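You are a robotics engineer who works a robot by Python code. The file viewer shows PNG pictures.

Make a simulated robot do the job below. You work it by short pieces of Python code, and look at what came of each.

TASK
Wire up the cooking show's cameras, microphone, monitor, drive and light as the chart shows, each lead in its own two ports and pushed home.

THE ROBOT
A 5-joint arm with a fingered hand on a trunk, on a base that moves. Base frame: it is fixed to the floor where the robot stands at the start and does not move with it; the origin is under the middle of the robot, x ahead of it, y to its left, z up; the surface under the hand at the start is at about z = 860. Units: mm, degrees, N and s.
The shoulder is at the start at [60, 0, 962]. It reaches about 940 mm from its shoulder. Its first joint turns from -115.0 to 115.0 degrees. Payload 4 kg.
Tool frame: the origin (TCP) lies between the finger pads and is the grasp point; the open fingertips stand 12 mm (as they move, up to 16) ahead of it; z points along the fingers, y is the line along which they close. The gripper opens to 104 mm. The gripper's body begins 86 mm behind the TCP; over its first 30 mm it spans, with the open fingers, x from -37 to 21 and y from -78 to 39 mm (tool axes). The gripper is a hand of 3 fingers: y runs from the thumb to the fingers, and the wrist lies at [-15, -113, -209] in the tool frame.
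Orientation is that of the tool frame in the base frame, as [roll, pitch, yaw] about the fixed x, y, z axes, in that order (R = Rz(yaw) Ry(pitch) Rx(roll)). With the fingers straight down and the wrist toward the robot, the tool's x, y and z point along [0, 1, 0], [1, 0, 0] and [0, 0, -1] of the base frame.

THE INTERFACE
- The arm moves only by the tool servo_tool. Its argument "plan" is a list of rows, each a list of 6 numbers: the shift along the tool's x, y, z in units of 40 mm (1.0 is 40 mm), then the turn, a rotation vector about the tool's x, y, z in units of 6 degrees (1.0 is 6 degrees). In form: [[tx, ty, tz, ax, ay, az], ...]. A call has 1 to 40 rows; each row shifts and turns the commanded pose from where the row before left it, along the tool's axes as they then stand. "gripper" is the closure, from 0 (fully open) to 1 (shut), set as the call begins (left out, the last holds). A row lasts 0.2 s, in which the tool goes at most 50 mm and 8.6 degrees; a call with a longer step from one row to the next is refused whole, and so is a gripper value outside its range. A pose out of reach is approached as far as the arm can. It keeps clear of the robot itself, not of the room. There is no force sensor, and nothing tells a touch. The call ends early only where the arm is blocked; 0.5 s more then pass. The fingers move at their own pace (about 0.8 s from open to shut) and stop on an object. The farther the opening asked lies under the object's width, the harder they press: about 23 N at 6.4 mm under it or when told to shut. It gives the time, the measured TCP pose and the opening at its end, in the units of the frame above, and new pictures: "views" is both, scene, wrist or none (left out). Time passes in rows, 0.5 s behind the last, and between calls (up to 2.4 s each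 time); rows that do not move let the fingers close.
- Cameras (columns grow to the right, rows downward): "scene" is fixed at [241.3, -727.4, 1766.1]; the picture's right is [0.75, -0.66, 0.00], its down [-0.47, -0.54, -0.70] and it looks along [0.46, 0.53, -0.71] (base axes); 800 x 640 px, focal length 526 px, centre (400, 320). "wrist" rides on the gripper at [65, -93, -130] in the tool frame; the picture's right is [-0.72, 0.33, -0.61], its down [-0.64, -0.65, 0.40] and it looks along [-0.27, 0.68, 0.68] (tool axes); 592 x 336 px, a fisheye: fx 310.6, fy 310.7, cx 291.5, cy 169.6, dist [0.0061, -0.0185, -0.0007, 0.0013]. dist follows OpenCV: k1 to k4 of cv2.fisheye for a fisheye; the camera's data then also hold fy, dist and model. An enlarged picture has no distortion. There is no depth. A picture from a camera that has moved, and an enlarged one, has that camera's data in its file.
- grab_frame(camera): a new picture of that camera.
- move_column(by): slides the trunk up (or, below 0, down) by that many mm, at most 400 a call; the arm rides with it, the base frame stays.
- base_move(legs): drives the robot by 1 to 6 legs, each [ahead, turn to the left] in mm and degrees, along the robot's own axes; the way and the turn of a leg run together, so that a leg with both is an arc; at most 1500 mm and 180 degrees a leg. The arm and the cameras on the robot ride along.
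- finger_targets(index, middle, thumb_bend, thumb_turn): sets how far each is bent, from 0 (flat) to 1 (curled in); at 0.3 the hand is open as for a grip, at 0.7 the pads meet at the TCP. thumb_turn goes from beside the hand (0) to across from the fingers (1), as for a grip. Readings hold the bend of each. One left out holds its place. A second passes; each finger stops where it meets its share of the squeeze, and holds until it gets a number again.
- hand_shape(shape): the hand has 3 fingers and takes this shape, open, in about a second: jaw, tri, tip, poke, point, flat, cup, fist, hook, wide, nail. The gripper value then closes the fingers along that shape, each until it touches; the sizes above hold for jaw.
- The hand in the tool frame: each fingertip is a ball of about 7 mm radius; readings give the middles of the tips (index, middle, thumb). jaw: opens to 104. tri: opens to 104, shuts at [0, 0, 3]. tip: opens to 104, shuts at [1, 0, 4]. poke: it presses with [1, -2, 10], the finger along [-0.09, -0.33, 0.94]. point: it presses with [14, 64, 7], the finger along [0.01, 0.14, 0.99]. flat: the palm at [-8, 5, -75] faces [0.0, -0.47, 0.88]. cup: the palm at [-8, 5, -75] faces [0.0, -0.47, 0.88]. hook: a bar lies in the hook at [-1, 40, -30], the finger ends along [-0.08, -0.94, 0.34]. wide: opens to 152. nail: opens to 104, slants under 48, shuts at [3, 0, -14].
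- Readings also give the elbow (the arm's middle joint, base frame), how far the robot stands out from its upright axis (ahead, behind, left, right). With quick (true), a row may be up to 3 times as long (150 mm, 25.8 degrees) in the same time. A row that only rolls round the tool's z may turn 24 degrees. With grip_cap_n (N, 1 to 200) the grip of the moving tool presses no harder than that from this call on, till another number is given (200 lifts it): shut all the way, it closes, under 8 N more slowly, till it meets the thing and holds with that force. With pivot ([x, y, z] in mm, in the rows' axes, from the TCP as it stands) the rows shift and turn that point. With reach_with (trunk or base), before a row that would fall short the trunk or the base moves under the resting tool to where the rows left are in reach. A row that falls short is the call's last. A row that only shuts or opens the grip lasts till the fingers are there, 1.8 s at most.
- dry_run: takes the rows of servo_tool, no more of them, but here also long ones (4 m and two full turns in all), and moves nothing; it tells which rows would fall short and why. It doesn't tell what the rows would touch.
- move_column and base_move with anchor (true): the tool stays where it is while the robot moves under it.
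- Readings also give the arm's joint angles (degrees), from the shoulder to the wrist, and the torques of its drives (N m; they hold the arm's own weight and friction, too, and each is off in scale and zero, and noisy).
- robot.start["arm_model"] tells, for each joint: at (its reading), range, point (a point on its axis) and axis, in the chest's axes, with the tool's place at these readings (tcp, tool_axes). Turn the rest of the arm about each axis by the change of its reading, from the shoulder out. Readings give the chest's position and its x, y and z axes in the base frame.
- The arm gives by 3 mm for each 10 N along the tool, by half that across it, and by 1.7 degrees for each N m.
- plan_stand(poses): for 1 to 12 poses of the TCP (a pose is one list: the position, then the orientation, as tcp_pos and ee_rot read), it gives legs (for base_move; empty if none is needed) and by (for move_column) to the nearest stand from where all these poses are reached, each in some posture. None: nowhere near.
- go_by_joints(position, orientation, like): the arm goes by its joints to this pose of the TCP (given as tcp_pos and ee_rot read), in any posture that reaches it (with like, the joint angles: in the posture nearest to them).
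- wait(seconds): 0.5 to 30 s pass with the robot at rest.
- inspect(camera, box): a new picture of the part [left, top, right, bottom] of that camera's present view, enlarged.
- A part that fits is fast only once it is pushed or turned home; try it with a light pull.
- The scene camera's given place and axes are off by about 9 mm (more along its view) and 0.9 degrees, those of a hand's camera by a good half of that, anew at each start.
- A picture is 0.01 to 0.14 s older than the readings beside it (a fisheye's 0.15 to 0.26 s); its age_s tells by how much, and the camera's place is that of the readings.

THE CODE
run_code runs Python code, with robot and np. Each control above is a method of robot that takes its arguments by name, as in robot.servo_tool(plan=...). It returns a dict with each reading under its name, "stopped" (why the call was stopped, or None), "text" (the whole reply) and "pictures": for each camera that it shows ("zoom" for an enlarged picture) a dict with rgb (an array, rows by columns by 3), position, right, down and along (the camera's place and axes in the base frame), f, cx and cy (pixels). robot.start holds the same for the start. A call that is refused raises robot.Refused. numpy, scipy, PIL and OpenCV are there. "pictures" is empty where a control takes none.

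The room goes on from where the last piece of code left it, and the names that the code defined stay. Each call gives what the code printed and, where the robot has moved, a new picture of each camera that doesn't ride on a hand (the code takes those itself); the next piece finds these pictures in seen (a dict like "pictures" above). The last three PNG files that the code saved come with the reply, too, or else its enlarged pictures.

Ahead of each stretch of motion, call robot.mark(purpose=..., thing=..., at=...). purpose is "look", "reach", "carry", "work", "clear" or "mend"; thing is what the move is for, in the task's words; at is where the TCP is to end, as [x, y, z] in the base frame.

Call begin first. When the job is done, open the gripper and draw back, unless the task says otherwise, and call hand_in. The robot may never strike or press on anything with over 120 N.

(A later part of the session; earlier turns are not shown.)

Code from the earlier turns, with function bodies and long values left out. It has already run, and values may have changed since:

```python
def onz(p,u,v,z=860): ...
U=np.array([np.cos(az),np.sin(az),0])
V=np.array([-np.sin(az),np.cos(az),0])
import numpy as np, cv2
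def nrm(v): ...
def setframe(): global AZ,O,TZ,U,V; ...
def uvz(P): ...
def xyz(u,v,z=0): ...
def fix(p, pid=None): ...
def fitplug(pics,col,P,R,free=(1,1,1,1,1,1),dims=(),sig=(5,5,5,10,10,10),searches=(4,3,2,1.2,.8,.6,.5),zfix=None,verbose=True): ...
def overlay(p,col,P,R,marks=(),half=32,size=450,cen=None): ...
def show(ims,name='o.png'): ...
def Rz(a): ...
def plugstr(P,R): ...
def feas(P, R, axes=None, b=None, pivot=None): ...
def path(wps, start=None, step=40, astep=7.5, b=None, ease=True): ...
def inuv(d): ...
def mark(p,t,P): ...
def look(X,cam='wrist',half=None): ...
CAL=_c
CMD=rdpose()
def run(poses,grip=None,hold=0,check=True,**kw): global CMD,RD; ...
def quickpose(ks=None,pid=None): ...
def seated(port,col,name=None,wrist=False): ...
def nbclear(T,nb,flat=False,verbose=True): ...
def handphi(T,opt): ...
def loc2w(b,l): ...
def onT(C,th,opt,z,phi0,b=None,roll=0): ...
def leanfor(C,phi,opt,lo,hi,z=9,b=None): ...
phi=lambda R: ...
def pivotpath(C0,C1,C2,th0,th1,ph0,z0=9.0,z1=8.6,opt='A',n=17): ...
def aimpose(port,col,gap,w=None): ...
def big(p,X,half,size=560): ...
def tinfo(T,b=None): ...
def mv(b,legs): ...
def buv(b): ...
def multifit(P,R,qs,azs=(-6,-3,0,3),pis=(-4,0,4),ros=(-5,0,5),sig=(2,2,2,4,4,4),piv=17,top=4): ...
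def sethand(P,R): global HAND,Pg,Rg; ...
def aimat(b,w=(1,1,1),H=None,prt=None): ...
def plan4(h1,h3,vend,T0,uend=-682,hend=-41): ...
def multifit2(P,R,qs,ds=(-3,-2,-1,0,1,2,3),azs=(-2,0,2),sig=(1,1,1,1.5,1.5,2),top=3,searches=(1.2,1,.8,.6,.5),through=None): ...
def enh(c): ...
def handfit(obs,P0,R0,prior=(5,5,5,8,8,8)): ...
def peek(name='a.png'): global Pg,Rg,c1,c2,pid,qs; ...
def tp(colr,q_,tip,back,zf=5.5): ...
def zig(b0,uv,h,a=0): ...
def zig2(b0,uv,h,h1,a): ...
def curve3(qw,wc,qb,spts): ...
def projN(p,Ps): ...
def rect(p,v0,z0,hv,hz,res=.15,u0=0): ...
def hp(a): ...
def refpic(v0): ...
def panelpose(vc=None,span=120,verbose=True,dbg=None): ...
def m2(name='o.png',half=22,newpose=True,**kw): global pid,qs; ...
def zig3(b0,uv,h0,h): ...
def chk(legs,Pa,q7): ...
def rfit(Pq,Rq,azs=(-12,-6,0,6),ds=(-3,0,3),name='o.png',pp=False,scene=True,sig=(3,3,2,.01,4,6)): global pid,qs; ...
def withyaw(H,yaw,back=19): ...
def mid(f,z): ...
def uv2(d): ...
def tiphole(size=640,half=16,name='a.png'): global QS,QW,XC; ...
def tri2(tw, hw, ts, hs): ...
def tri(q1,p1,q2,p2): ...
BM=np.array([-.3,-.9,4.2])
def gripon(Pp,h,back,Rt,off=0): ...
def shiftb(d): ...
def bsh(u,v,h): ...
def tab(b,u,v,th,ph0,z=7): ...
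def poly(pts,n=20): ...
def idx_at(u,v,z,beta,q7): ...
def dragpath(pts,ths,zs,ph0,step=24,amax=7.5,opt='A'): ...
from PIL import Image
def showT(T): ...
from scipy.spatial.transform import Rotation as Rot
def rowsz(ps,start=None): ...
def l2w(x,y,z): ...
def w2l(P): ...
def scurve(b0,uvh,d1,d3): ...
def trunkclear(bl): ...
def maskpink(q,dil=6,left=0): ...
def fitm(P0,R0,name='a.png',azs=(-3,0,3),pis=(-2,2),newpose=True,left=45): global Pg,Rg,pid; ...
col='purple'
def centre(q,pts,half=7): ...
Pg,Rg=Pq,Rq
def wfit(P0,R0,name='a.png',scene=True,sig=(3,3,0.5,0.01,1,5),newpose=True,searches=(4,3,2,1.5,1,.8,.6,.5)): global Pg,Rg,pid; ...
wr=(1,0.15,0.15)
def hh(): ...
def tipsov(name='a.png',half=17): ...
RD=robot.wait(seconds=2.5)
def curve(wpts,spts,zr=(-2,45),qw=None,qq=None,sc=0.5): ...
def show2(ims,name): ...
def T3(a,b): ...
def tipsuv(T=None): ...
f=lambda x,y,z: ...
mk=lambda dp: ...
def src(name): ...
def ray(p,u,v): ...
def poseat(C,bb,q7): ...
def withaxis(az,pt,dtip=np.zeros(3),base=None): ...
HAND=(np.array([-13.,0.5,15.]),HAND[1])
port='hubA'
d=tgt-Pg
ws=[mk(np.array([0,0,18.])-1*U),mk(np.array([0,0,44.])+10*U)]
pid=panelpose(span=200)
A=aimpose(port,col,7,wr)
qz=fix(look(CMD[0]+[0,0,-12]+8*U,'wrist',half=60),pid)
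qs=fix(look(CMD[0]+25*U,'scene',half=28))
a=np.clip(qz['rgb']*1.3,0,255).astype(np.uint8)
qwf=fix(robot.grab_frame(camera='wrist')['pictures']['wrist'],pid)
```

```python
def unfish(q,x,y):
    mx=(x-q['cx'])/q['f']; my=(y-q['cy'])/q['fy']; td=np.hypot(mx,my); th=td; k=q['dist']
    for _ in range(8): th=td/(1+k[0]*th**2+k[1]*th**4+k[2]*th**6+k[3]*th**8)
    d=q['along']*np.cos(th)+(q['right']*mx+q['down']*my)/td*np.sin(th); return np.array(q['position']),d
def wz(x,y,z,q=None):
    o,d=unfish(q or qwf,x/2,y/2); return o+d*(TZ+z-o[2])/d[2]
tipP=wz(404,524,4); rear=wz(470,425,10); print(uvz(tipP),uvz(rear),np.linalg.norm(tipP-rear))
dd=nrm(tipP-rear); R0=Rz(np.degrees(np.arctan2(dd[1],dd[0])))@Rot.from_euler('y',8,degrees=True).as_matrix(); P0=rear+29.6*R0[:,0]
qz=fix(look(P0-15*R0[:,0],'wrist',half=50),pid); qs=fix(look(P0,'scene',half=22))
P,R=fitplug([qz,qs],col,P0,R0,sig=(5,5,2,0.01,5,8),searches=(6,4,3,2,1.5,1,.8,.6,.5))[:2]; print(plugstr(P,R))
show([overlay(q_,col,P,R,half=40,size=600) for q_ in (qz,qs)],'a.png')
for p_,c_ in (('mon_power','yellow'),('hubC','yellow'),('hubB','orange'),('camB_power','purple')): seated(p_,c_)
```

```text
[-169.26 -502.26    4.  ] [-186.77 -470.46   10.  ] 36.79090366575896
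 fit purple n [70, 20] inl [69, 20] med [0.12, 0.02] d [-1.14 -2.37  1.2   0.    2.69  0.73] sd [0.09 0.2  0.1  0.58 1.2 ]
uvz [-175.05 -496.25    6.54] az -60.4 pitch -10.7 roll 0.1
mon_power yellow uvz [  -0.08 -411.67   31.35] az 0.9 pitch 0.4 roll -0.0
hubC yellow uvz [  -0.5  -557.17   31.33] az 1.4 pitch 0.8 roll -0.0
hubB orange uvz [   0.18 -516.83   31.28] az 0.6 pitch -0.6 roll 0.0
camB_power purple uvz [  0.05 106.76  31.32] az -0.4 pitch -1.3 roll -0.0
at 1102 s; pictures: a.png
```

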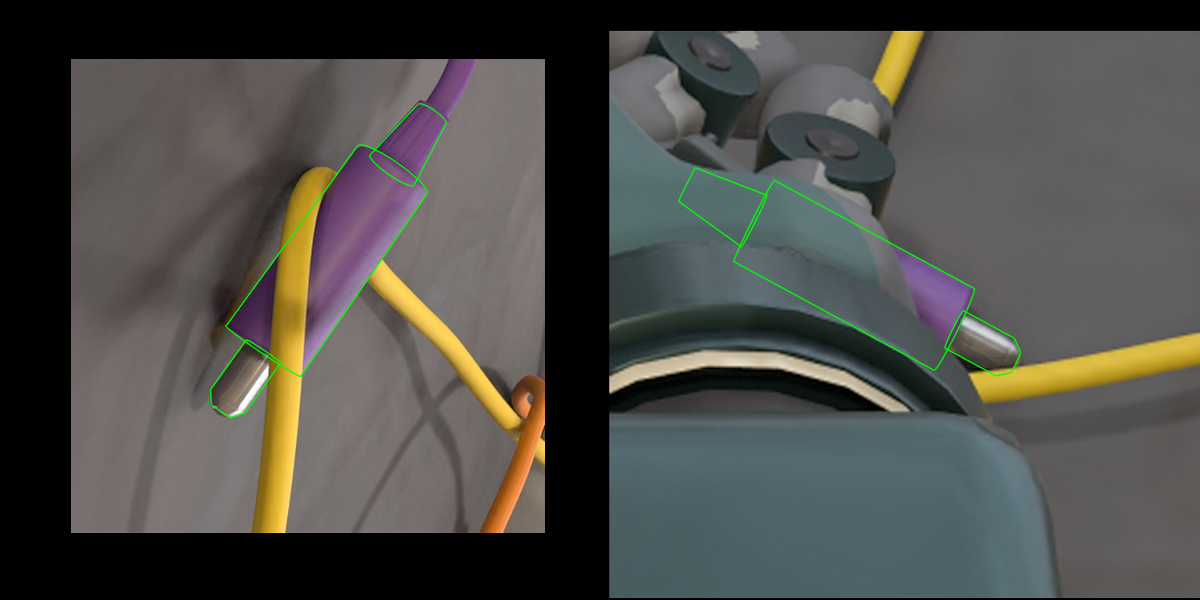

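```python
PB,RB=P,R; hB=RB[:,0]
Xb=PB-40*hB; print(uvz(Xb))
ln=leanfor(Xb[:2],-60,'A',-35,15); print(ln)
Tp=onT(Xb[:2],ln,'A',34,-60); showT(Tp)
ps=path([feas(*(lambda T:(T[0],T[1]))(onT(Xb[:2],15,'A',48,-25))),Tp],step=20,astep=8.2); print(rowsz(ps))
mark('mend','purple lead, dropped plug',Xb)
run(ps,grip=.83,hold=2)
pid=quickpose(); CAL['dp'][pid]=np.zeros(6)
qz=fix(look(PB-25*hB,'wrist',half=55),pid); qs=fix(look(PB-20*hB,'scene',half=22))
P,R=fitplug([qz],col,PB,RB,sig=(3,3,1,0.01,2,2),searches=(6,4,3,2,1.5,1,.8,.6,.5))[:2]; sethand(P,R); print(tipsuv())
show([overlay(qz,col,P,R,half=44,size=600),overlay(qs,col,PB,RB,half=44,size=600)],'a.png')
```

```text
[-194.47 -462.07   13.96]
-17.871315207684916
tcp [-194. -462.   38.] D 511 ok True q [-4. 38. 98.  4. 28.] beta 40 cam [-286. -491.  182.] z [-0.15  0.27 -0.95] y [0.87 0.5  0.  ] x [-0.48  0.82  0.31]
(array([3.9, 7.8, 7.8, 7.8, 7.8, 7.8, 7.8, 7.8, 7.8, 7.8, 7.8, 7.8, 7.8, 2.4]), array([1. , 2. , 2. , 2. , 1.8, 1.5, 1.4, 1.5, 1.8, 1.9, 1.9, 1.9, 2. , 0.6]))
t 1105.4 tcp uvz [-191.95 -460.8    39.85] err [2.2  0.82 1.67] [-0.06  0.05 -0.04] late [ 2.39 -0.27  0.21] w 17.1 
 pose 346 0 ports, dp [0. 0. 0. 0. 0. 0.] max res 0.0
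 fit purple n [12] inl [12] med [0.03] d [-1.7   0.69 -0.06  0.    0.26 -0.1 ] sd [0.61 0.63 0.97 1.91 1.62]
uvz [-175.31 -494.44    6.72] az -60.5 pitch -10.9 roll 0.1  in hand: lean -6.9 yaw -0.5 [-45.8  -2.3  20.1]
 tips (back, y, above axis) [[43.4, 17.7, 21.1], [43.1, -13.8, 22.6]]
[array([-181.5, -452. ,   35.5]), array([-208.6, -468. ,   36.9])]
at 1105 s; pictures: scene, a.png
```

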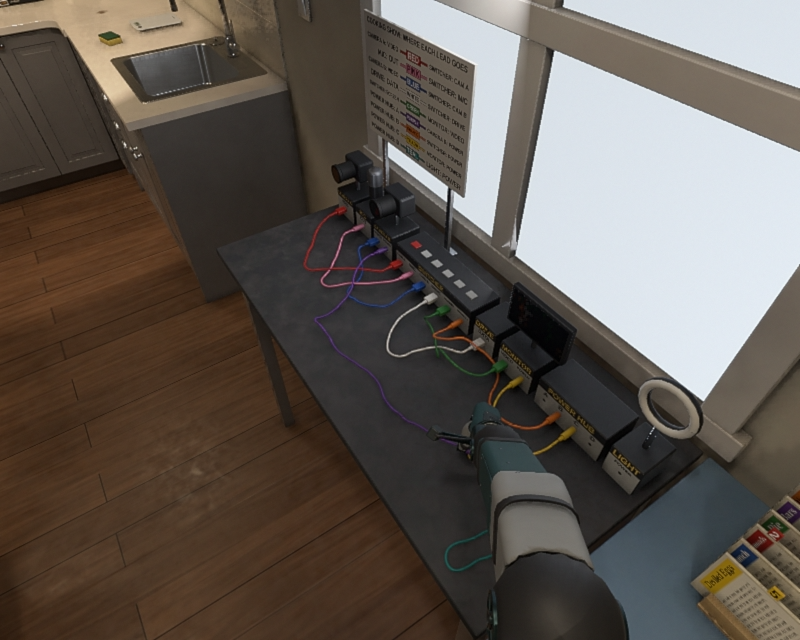

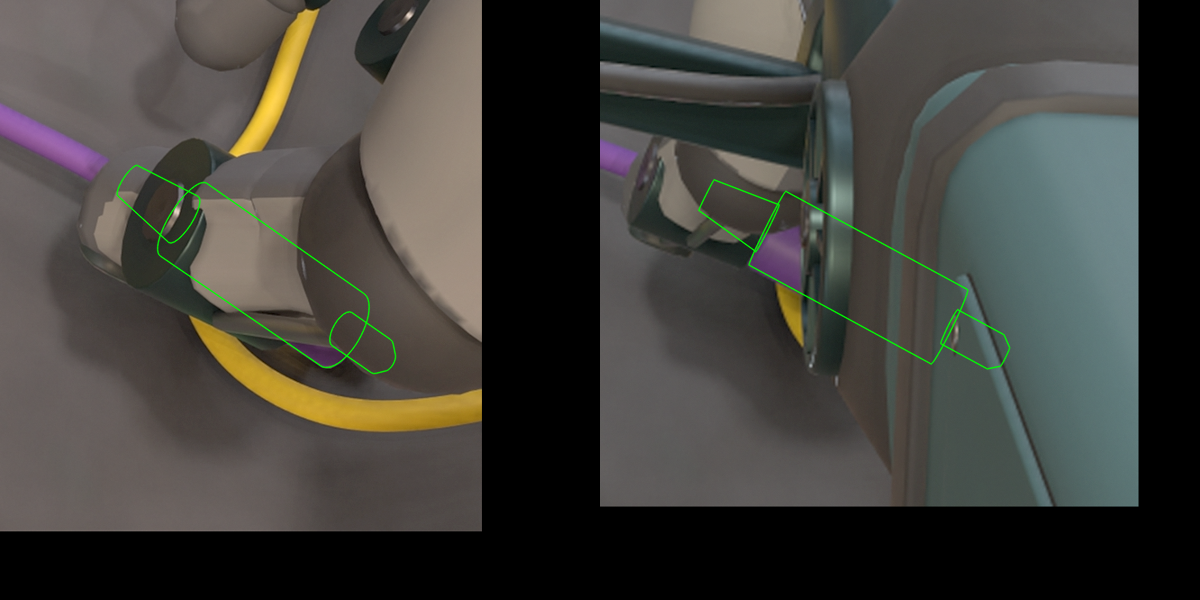

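```python
C=(Xb-1.5*nrm(hB*[1,1,0])-1.5*CMD[1][:,1])[:2]
T1=onT(C,ln,'A',10.5,-60)
run(path([T1],step=12),hold=2)
qz=fix(look(PB-30*hB,'wrist',half=50),pid); a=qz['rgb']
run([T1],grip=1.0,hold=2,grip_cap_n=7); print(np.round(RD['fingertips'],1),RD['joint torques'])
qz=fix(look(PB-30*hB,'wrist',half=50),pid)
show2([a,qz['rgb']],'a.png')
```

```text
t 1106.3 tcp uvz [-196.93 -459.9    15.29] err [-0.74  1.16  0.62] [-0.07  0.09 -0.2 ] late [-0.53  1.74 -0.55] w 17.1 
t 1107.9 tcp uvz [-196.83 -460.01   15.27] err [-0.64  1.06  0.6 ] [-0.07  0.09 -0.21] late [-0.53  1.63 -0.56] w 0.0 
[[  1.2   6.    5. ]
 [ -7.4  -3.1 -53.5]
 [  0.3  -8.9   2.6]] [-0.31, -14.81, 1.15, -4.41, 0.07, -0.54, -0.11]
at 1108 s; pictures: scene, a.png
```

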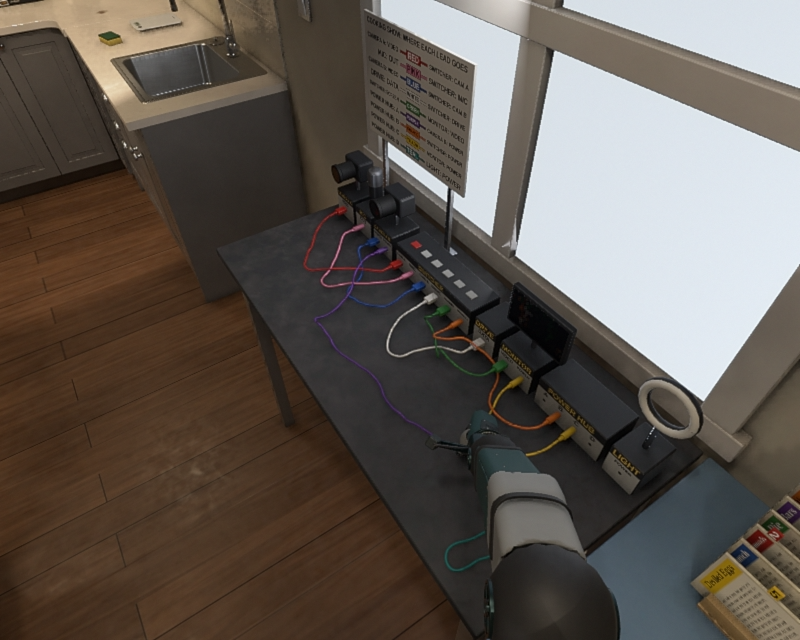

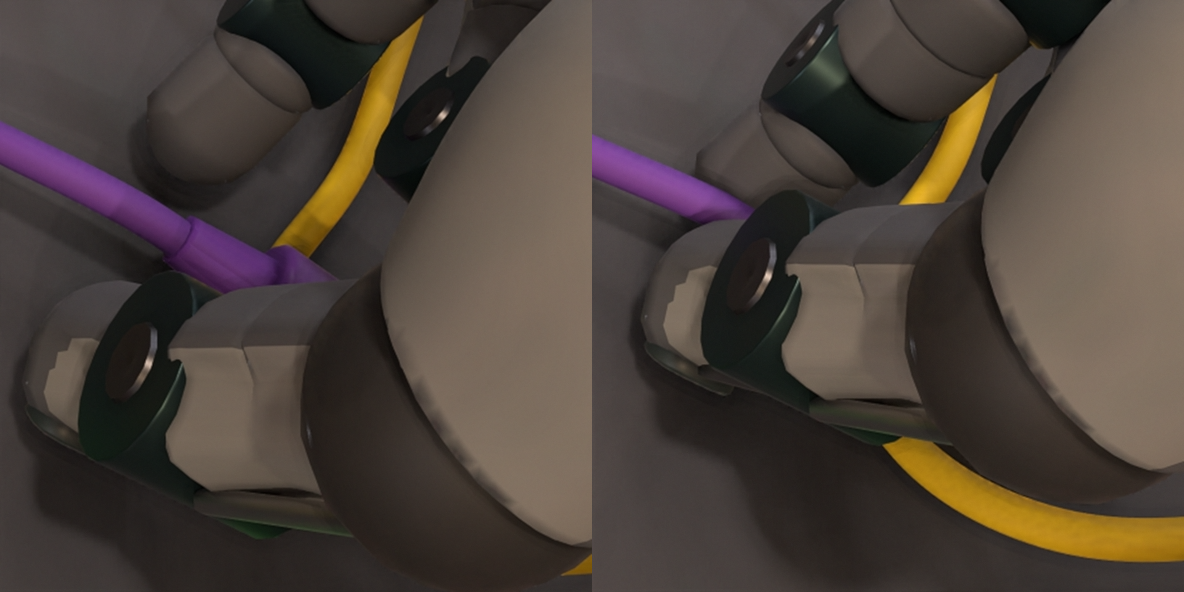

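```python
c=uvz(np.r_[C,0])[:2]; bk=np.array([-.5,.866])
ws=[]; ph=-60
for s_,off,z in ((8,0,16),(20,0,21),(42,-8,19),(60,-16,11)):
    p=c+bk*s_+np.array([.866,.5])*off
    T=onT(xyz(p[0],p[1],0)[:2],ln,'A',z,ph); ph=handphi(T,'A'); ws.append(T)
print(p,ph)
run(path(ws,step=11),hold=2); print(np.round(RD['fingertips'],1))
qwf=fix(robot.grab_frame(camera='wrist')['pictures']['wrist'],pid)
qs=fix(look(xyz(-215,-440,5),'scene',half=30))
show2([np.array(Image.fromarray(qwf['rgb']).resize((1128,640))),qs['rgb']],'a.png')
```

```text
[-240.36 -417.56] -54.43907559602039
t 1110.0 tcp uvz [-239.33 -416.53   14.76] err [ 0.76  0.55 -0.41] [-0.21  0.1  -0.02] late [-0.63  1.01 -0.27] w 0.0 
[[  1.2   6.    5. ]
 [ -7.8  -2.5 -53.8]
 [  0.3  -8.9   2.6]]
at 1110 s; pictures: scene, a.png
```

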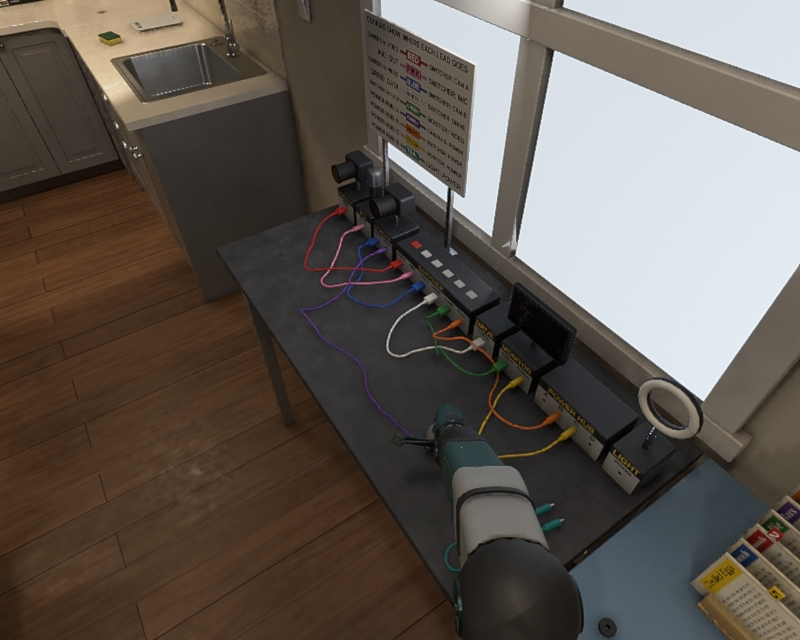

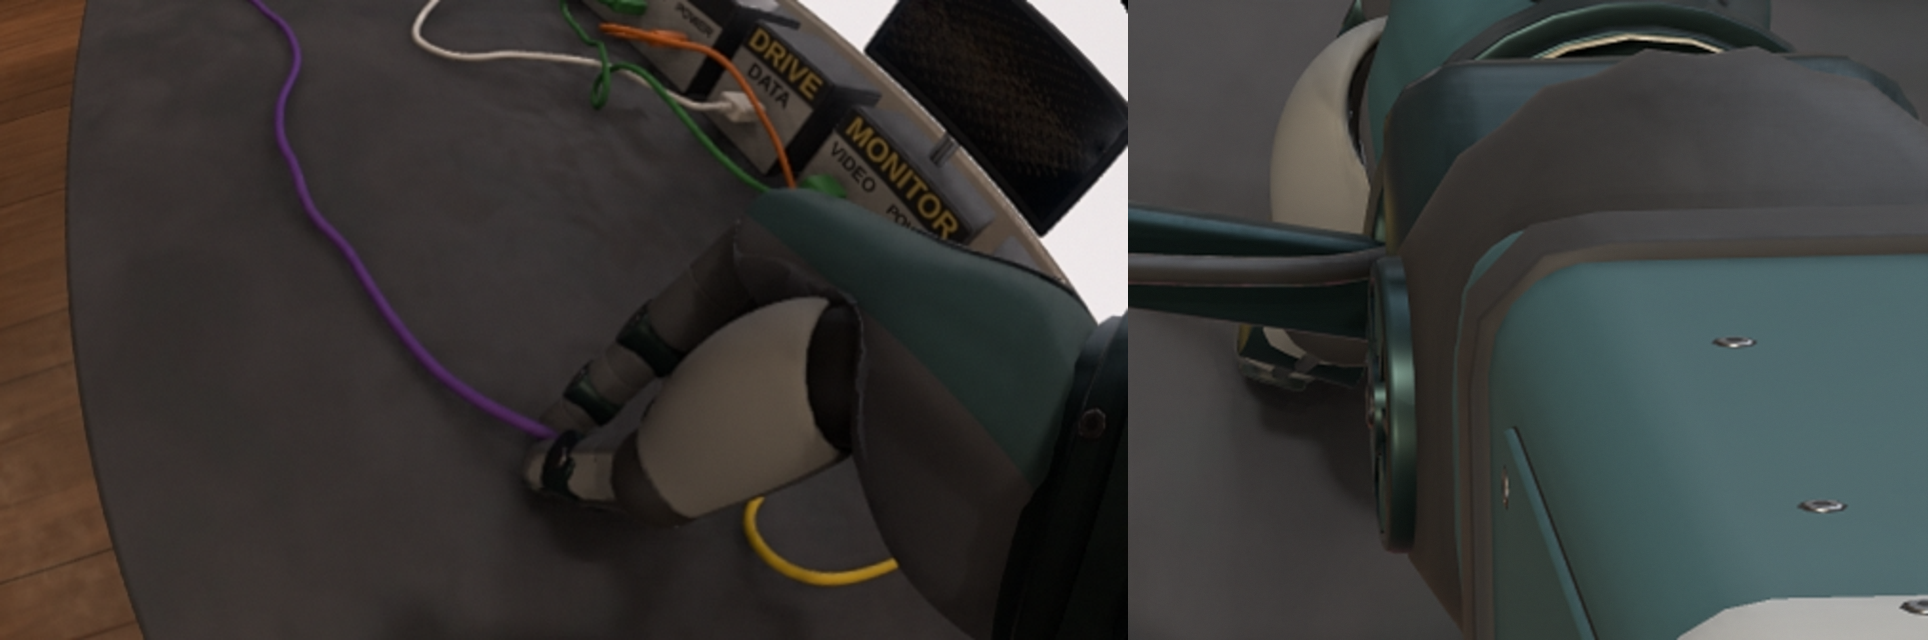

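```python
run([CMD],grip=.74,hold=1)
pid=quickpose(); CAL['dp'][pid]=np.zeros(6)
R0=Rz(AZ+ph-2); P0=xyz(p[0],p[1],6)+41*R0[:,0]
qz=fix(look(P0-30*R0[:,0],'wrist',half=55),pid)
P,R=fitplug([qz],col,P0,R0,sig=(4,4,.7,0.01,.5,8),searches=(7,5,4,3,2,1.5,1,.8,.6,.5))[:2]; sethand(P,R); print(tipsuv())
show([overlay(qz,col,P,R,half=44,size=600)],'a.png')
```

```text
t 1111.2 tcp uvz [-239.34 -416.54   14.76] err [ 0.75  0.54 -0.41] [-0.2   0.11 -0.03] late [-0.63  1.   -0.28] w 28.9 
 pose 347 0 ports, dp [0. 0. 0. 0. 0. 0.] max res 0.0
 fit purple n [12] inl [12] med [0.02] d [-0.39 -2.91 -0.06  0.    0.01  2.34] sd [0.26 0.61 0.69 0.5  2.12]
uvz [-219.83 -452.65    5.94] az -54.1 pitch -0.0 roll 0.0  in hand: lean -17.8 yaw 0.4 [-41.5  -5.1  -4. ]
 tips (back, y, above axis) [[41.8, 26.0, 5.3], [41.5, -16.8, 5.3]]
[array([-222.4, -404.4,   11.5]), array([-256.9, -429.7,   11.5])]
at 1111 s; pictures: scene, a.png
```

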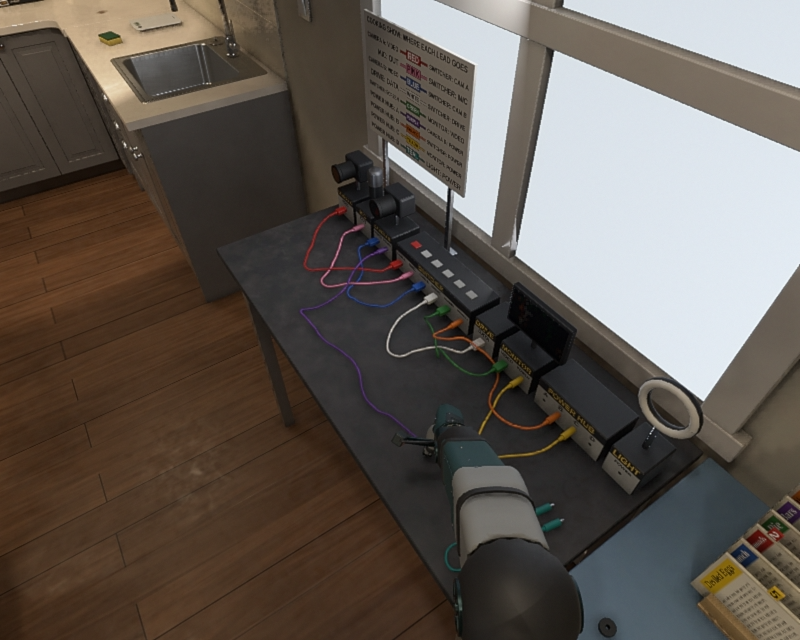

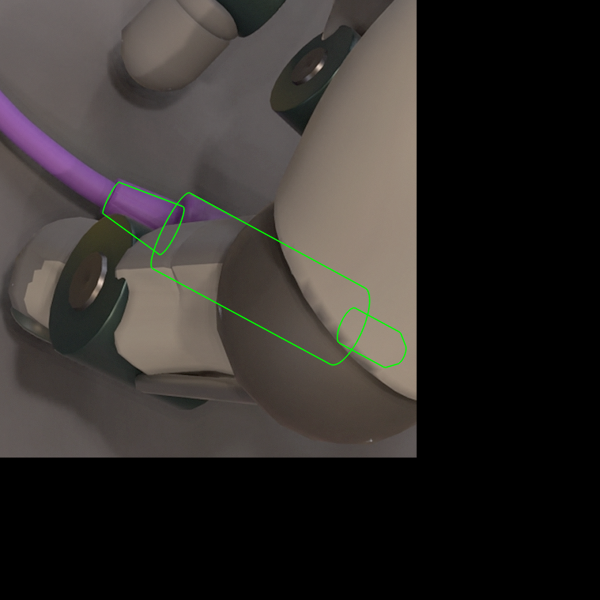

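```python
C0=(P-13*R[:,0])[:2]+0.5*CMD[1][:2,1]
T1=onT(C0,ln,'A',10,ph)
run(path([T1],step=12),grip=.77,hold=2)
pid=quickpose(); CAL['dp'][pid]=np.zeros(6)
qz=fix(look(P-20*R[:,0],'wrist',half=50),pid)
P,R=fitplug([qz],col,P,R,sig=(4,4,.7,0.01,.5,6),searches=(6,4,3,2,1.5,1,.8,.6,.5))[:2]; sethand(P,R); print(tipsuv(),handphi(CMD,'A'))
show([overlay(qz,col,P,R,half=36,size=600)],'a.png')
```

```text
t 1112.7 tcp uvz [-226.01 -441.51   14.39] err [ 0.75 -0.15  0.21] [-0.2  -0.16  0.05] late [-1.09  0.55  0.95] w 23.0 
 pose 348 0 ports, dp [0. 0. 0. 0. 0. 0.] max res 0.0
 fit purple n [62] inl [61] med [0.02] d [ 0.18 -0.21  0.06  0.    0.07 -0.76] sd [0.13 0.31 0.47 0.5  0.4 ]
uvz [-220.06 -453.04    5.98] az -54.9 pitch -0.1 roll -0.0  in hand: lean -17.5 yaw 1.7 [-14.8  -1.4   4.1]
 tips (back, y, above axis) [[13.6, 21.1, 4.5], [14.9, -17.6, 5.8]]
[array([-209.2, -430.1,    9.5]), array([-241.6, -451.4,   10.9])] -56.59200124899593
at 1113 s; pictures: scene, a.png
```

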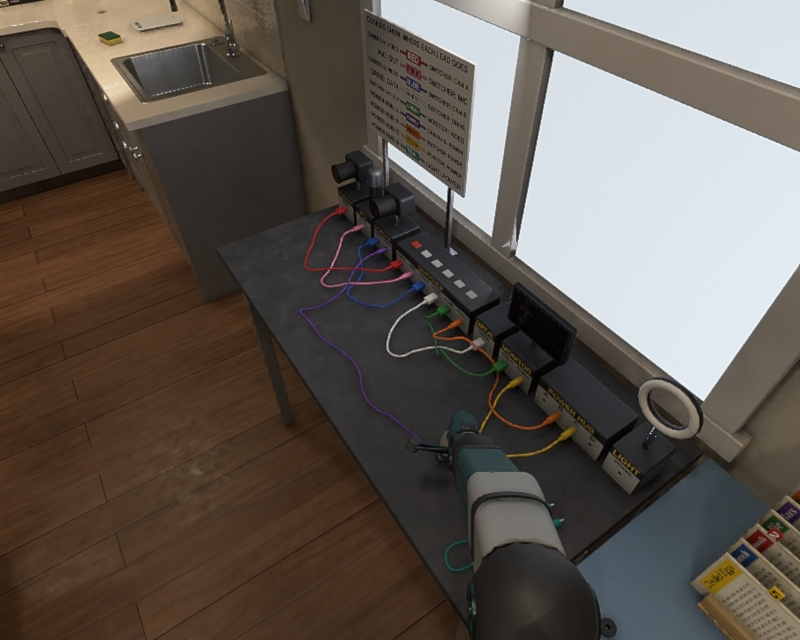

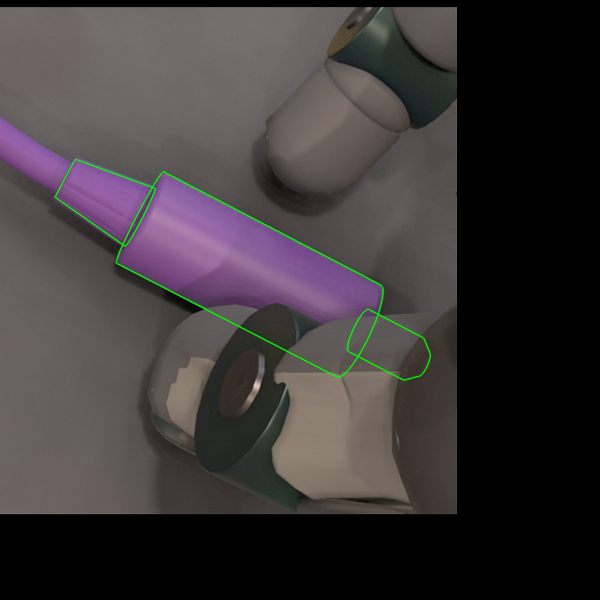

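```python
C0=C0-1.2*CMD[1][:2,1]; C1=xyz(-221,-443,0)[:2]; C2=xyz(-213,-440,0)[:2]
T1=onT(C0,ln,'A',6.5,ph)
ps=pivotpath(C0,C1,C2,ln,51,ph,6.3,5.2,n=17); ph=handphi(ps[-1],'A')
ps+=[onT(C2,47,'A',5.6,ph),onT(C2,43,'A',6.6,ph)]
print(rowsz(ps,T1),ph,tinfo(ps[-1]))
run([T1],hold=0)
run([T1,T1]+ps,grip=.897,hold=0,grip_cap_n=10); print(np.round(RD['fingertips'],1),RD['joint torques'])
run([CMD],grip=.935,hold=2,grip_cap_n=7); print(np.round(RD['fingertips'],1),RD['joint torques'])
ph=handphi(CMD,'A'); R0=Rz(AZ+ph-8); P0=np.r_[C2,TZ+6]+17*R0[:,0]; print(ph)
pid=panelpose(span=200)
wfit(P0,R0,sig=(4,4,2,0.01,2,8),searches=(6,4,3,2,1.5,1,.8,.6,.5),newpose=False); print(hh(),tipsuv())
qs=fix(look(xyz(-175,-455,3),'scene',half=26)); Image.fromarray(qs['rgb']).save('b.png')
qwf=fix(robot.grab_frame(camera='wrist')['pictures']['wrist'],pid)
Image.fromarray(qwf['rgb']).resize((1184,672),Image.LANCZOS).save('c.png')
```

```text
(array([6.3, 6.5, 6.8, 6.9, 7. , 6.9, 6.8, 6.6, 6.3, 6. , 5.7, 5.4, 5.1, 4.9, 4.7, 4.6, 4.5, 4.4, 4.5]), array([0.6, 0.5, 0.5, 0.5, 0.5, 0.5, 0.5, 0.6, 0.6, 0.7, 0.7, 0.8, 0.8, 0.9, 0.9, 1. , 1. , 0.7, 1.3])) 15.621486397152779 tcp [-217. -440.    8.] D 481 ok True q [-11.  41. 105. -21. -57.] beta 54 cam [-331. -559.   60.]
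t 1113.2 tcp uvz [-225.84 -442.07   12.64] err [ 1.92 -0.04  1.96] [-0.23 -0.07 -0.01] late [-0.69  0.44 -0.  ] w 22.4 
t 1117.9 tcp uvz [-218.39 -439.49   10.7 ] err [-1.61  0.78  2.27] [-0.04 -0.22  0.23] late [-1.11  1.63  0.36] w 10.5 
[[  1.2  11.6   3.9]
 [ -9.8  -4.1 -52.6]
 [ -0.2 -12.8   3.2]] [0.92, -12.0, 1.3, -3.02, 0.06, 0.01, -0.07]
t 1118.8 tcp uvz [-217.99 -439.24   10.65] err [-1.21  1.03  2.22] [-0.04 -0.24  0.22] late [-1.08  1.62  0.41] w 10.8 
[[  1.4   9.7   3.4]
 [ -9.1  -2.4 -56.5]
 [  0.  -12.    3.2]] [0.6, -12.0, 1.31, -2.48, 0.09, 0.06, -0.07]
11.564959214855435
 panel pose 349 6 patches, dp [ 0.88 -2.51  0.27] [ 0.01 -0.01 -0.04] rms 0.05 | ports: pose 349 0 ports, dp [0. 0. 0. 0. 0. 0.] max res 0.0
 fit purple n [50, 23] inl [49, 23] med [0.05, 0.03] d [-3.7  -1.55 -0.16  0.    0.07 -1.19] sd [0.11 0.12 0.1  0.45 0.62]
uvz [-199.61 -441.03    5.82] az 2.4 pitch -0.1 roll -0.0  in hand: lean 43.3 yaw -9.4 [-9.1 -2.9 15.6]
 tips (back, y, above axis) [[17.8, 12.6, 1.6], [13.4, -9.1, 2.7]]
 tips apart 21.7 [0.6, -12.0, 1.31, -2.48, 0.09, 0.06, -0.07]
2.123161021426804 [array([-217.6, -431.1,    6.8]), array([-212.3, -452.2,    7.9])]
at 1119 s; pictures: scene, a.png, b.png, c.png
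```

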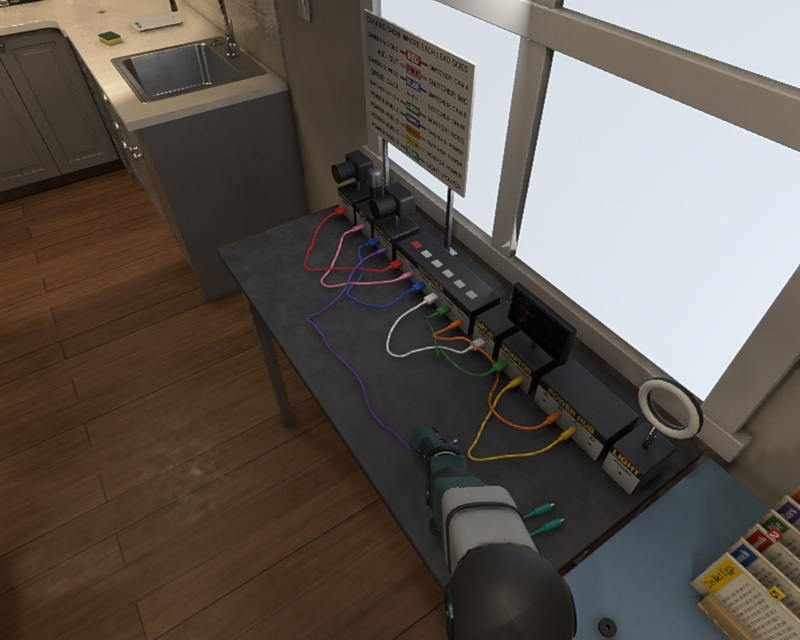

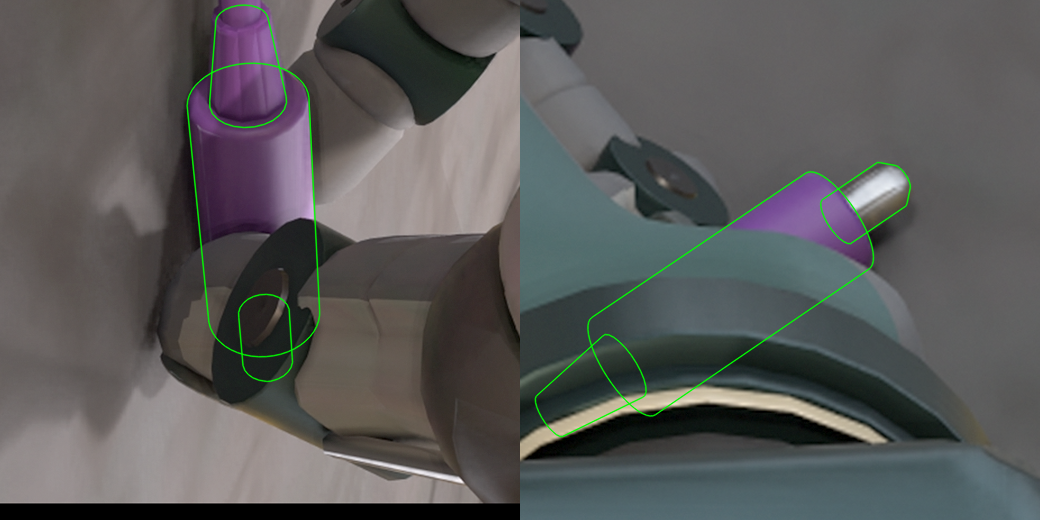

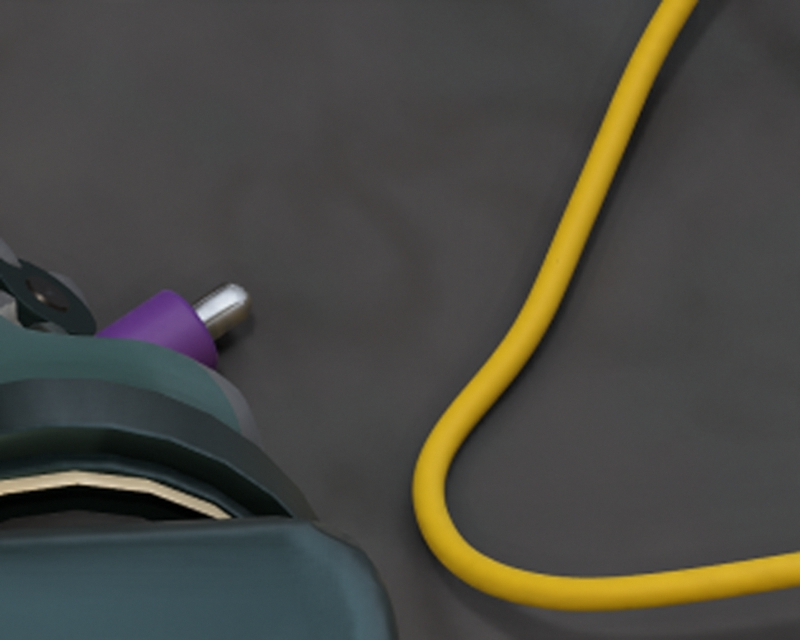

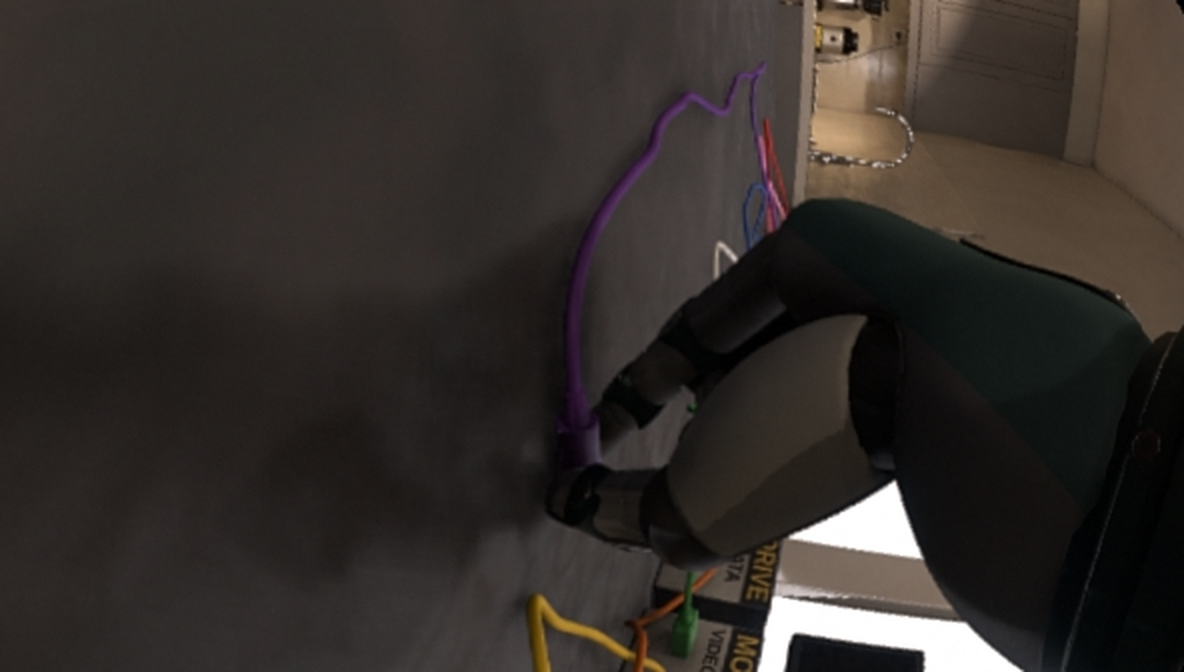

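```python
cv=curve([(540,600),(556,620),(590,633),(620,648),(650,665)],[(450,430),(490,385),(530,330),(565,255),(600,175),(640,80)])
ys=[uvz(onz(qs,*p,TZ+2.5)) for p in [(490,385),(530,330),(548,293),(565,255),(582,215),(600,175)]]; print(np.round(ys,1).tolist())
Xc=onz(qs,562,262,TZ+2.6); print(uvz(Xc))
T0=CMD; pin=Pg-16.6*Rg[:,0]; d=Xc-pin; d[2]=0; print(inuv(d))
def mk2(dp): return feas(T0[0]+dp,T0[1],axes=[[0,0,1]],pivot=BM)
ws=[mk2(np.array([0,0,9.5])),mk2(d*.5+[0,0,11]),mk2(d+[0,0,10.5]),mk2(d+[0,0,7.5])]; print(handphi(ws[-1],'A'))
mark('carry','purple lead, plug for hub port A',xyz(-30,-477,36))
run(path(ws,step=8),hold=2); print(np.round(RD['fingertips'],1))
pid=panelpose(span=200)
wfit(CMD[0]+CMD[1]@HAND[0],CMD[1]@HAND[1],sig=(3,3,2,0.01,3,5),newpose=False); print(hh(),tipsuv(),'pinch-cord',inuv(Pg-15.6*Rg[:,0]-Xc))
qs=fix(look(Xc,'scene',half=20)); Image.fromarray(qs['rgb']).save('b.png')
```

```text
[-180.  -469.7    3.6] 0.2 | [-172.5 -468.1    5.2] 0.1 | [-176.8 -476.9   34.8] 0.0 | [-165.2 -469.9   32. ] 0.1 | [-151.8 -461.3   26.8] 0.3 | [-124.4 -441.    -2. ] 0.1 | 
[[-171.2, -467.0, 2.5], [-162.0, -463.7, 2.5], [-156.7, -460.8, 2.5], [-151.4, -457.7, 2.5], [-145.8, -454.4, 2.5], [-140.1, -451.1, 2.5]]
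[-152.39 -458.37    2.6 ]
[ 63.8  -16.65   0.  ]
6.171637841662317
t 1121.5 tcp uvz [-153.75 -456.85   15.33] err [-0.81 -0.24 -0.6 ] [-0.08 -0.19  0.16] late [-1.45  0.81 -2.11] w 11.9 
[[  1.4   9.7   3.4]
 [ -8.7  -3.3 -54.4]
 [  0.7 -12.9   3.1]]
 panel pose 350 8 patches, dp [ 1.05 -1.54  1.7 ] [-0.03 -0.02 -0.02] rms 0.04 | ports: pose 350 0 ports, dp [0. 0. 0. 0. 0. 0.] max res 0.0
 fit purple n [31, 4] inl [30, 4] med [0.03, 0.02] d [-0.07 -2.47  0.09  0.    1.87 -2.1 ] sd [0.18 0.21 0.14 0.77 1.49]
uvz [-135.73 -460.6    10.35] az -5.3 pitch -2.2 roll -0.0  in hand: lean 45.5 yaw -11.6 [-7.5 -4.  16.2]
 tips (back, y, above axis) [[17.9, 13.7, 2.6], [13.1, -8.9, 3.3]]
 tips apart 22.6 [-0.26, -15.35, 1.39, -3.96, 0.09, -0.6, -0.12]
3.1365147671042006 [array([-152.1, -447.9,   14. ]), array([-149.3, -470.3,   14.7])] pinch-cord [ 1.14 -0.79  8.35]
at 1122 s; pictures: scene, a.png, b.png
```

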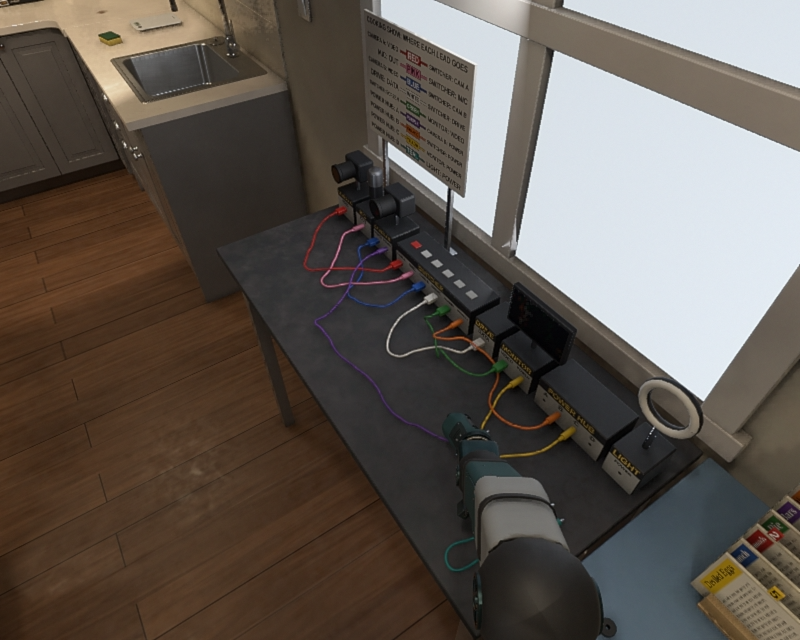

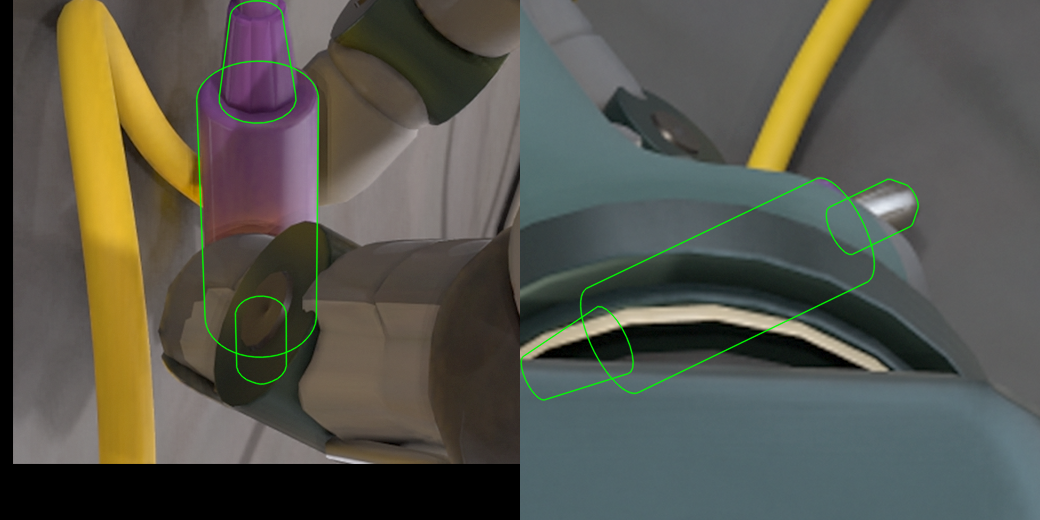

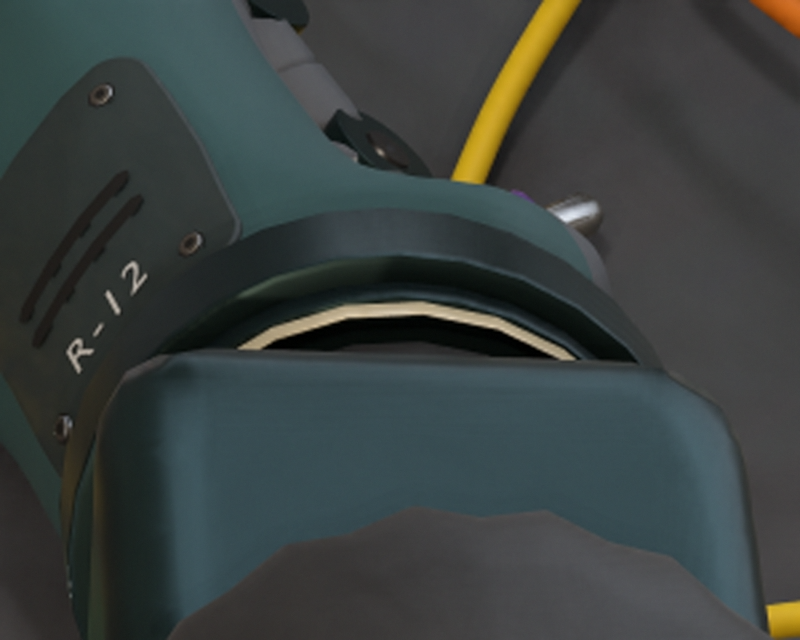

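```python
run([mk2(d+[0,0,5.5]),mk2(d+[0,0,3.5]),mk2(d+[0,0,2.2])],hold=2,grip_cap_n=4); print(np.round(RD['fingertips'],1))
pid=panelpose(span=200)
wfit(Pg,Rg,sig=(2,2,2,0.01,5,5),newpose=False); print(hh(),tipsuv(),'pinch-cord',inuv(Pg-15.6*Rg[:,0]-Xc))
```

```text
t 1123.0 tcp uvz [-152.49 -457.21   11.7 ] err [ 0.44 -0.59  1.08] [-0.05 -0.2   0.16] late [-1.09 -1.   -1.13] w 11.9 
[[  1.4   9.7   3.4]
 [ -8.5  -2.8 -54.1]
 [  0.2 -12.2   3.3]]
 panel pose 351 8 patches, dp [ 0.68 -0.97  1.61] [ 0.01 -0.03 -0.01] rms 0.05 | ports: pose 351 0 ports, dp [0. 0. 0. 0. 0. 0.] max res 0.0
 fit purple n [31, 8] inl [29, 8] med [0.05, 0.02] d [ 1.03 -0.34 -2.2   0.    1.93  3.  ] sd [0.15 0.17 0.12 0.56 0.66]
uvz [-134.8  -460.25    7.61] az -2.3 pitch -4.1 roll 0.2  in hand: lean 47.4 yaw -8.6 [-8.2 -3.9 15.6]
 tips (back, y, above axis) [[17.4, 13.6, 1.1], [13.4, -8.3, 2.1]]
 tips apart 21.9 [-1.29, -13.22, 1.38, -3.23, 0.06, -0.19, -0.03]
1.6632917410721266 [array([-151.2, -446.4,    9.4]), array([-147.9, -468.1,   10.3])] pinch-cord [ 2.05 -1.25  6.13]
at 1123 s; pictures: scene, a.png
```

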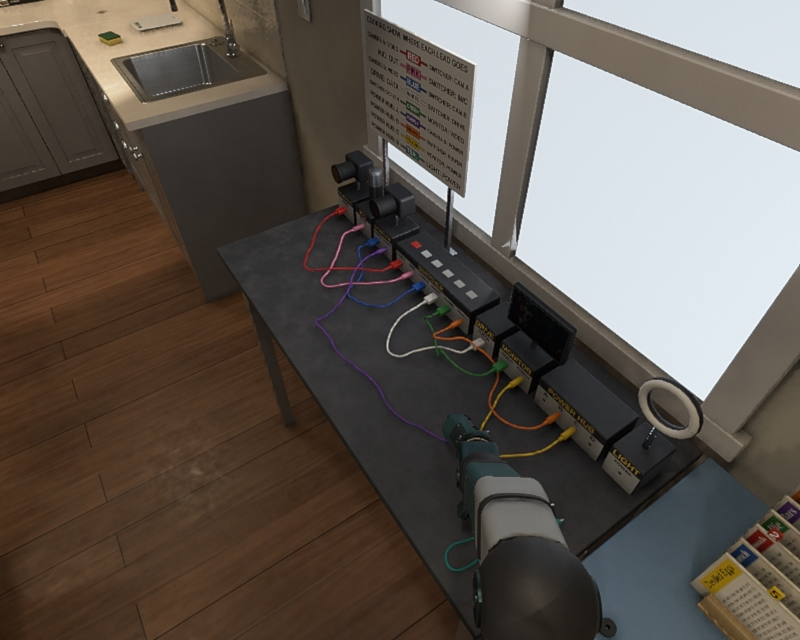

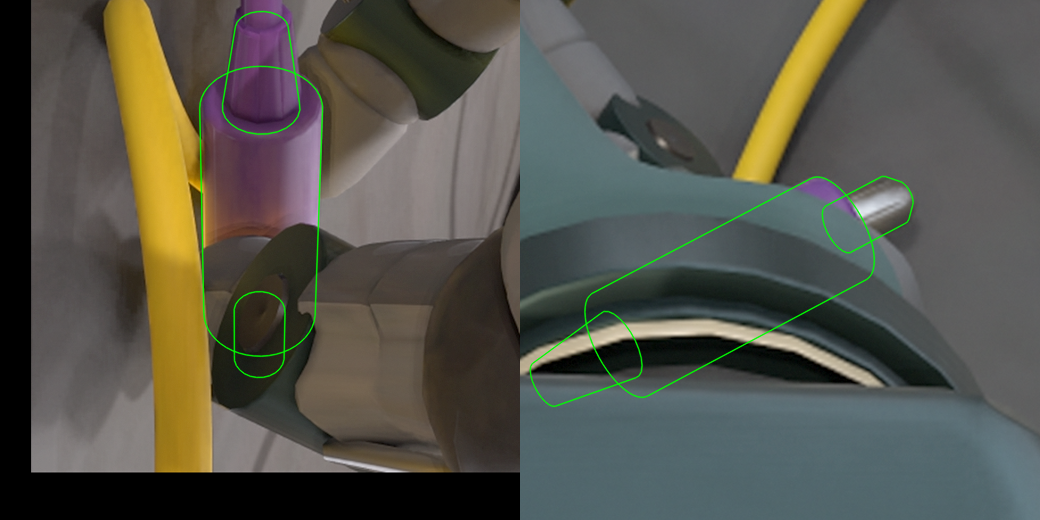

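```python
run([mk2(d+[0,0,0.8]+0.5*V),mk2(d+[0,0,-0.8]+1.0*V-0.5*U)],hold=2); print(np.round(RD['fingertips'],1))
pid=panelpose(span=200)
wfit(Pg,Rg,sig=(2,2,2,0.01,5,5),newpose=False); print(hh(),tipsuv(),'pinch-cord',inuv(Pg-15.6*Rg[:,0]-Xc))
qwf=fix(robot.grab_frame(camera='wrist')['pictures']['wrist'],pid)
Image.fromarray(qwf['rgb']).resize((1184,672),Image.LANCZOS).save('c.png')
```

```text
t 1124.0 tcp uvz [-152.47 -455.7    10.24] err [ 0.97 -0.08  2.61] [ 0.14 -0.29  0.17] late [ 0.51  0.14 -0.5 ] w 10.9 
[[  1.4   9.7   3.4]
 [ -9.1  -2.4 -55. ]
 [ -0.8 -13.1   2.9]]
 panel pose 352 9 patches, dp [-0.07 -0.98  1.17] [-0.07 -0.01  0.01] rms 0.08 | ports: pose 352 0 ports, dp [0. 0. 0. 0. 0. 0.] max res 0.0
 fit purple n [23, 11] inl [23, 11] med [0.02, 0.05] d [ 0.47  1.65 -1.46  0.    1.25  6.55] sd [0.17 0.15 0.12 0.61 0.61]
uvz [-134.42 -456.89    5.82] az 4.3 pitch -5.3 roll 0.7  in hand: lean 48.6 yaw -2.2 [-9.2 -2.2 16.4]
 tips (back, y, above axis) [[17.2, 11.9, 0.6], [15.3, -10.9, 2.6]]
 tips apart 22.8 [-2.9, -12.44, 1.37, -3.04, 0.06, -0.02, 0.05]
1.1297697137909792 [array([-152.8, -446.1,    7.3]), array([-149. , -468.6,    9.2])] pinch-cord [2.48 0.32 4.66]
at 1124 s; pictures: scene, a.png, c.png
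```

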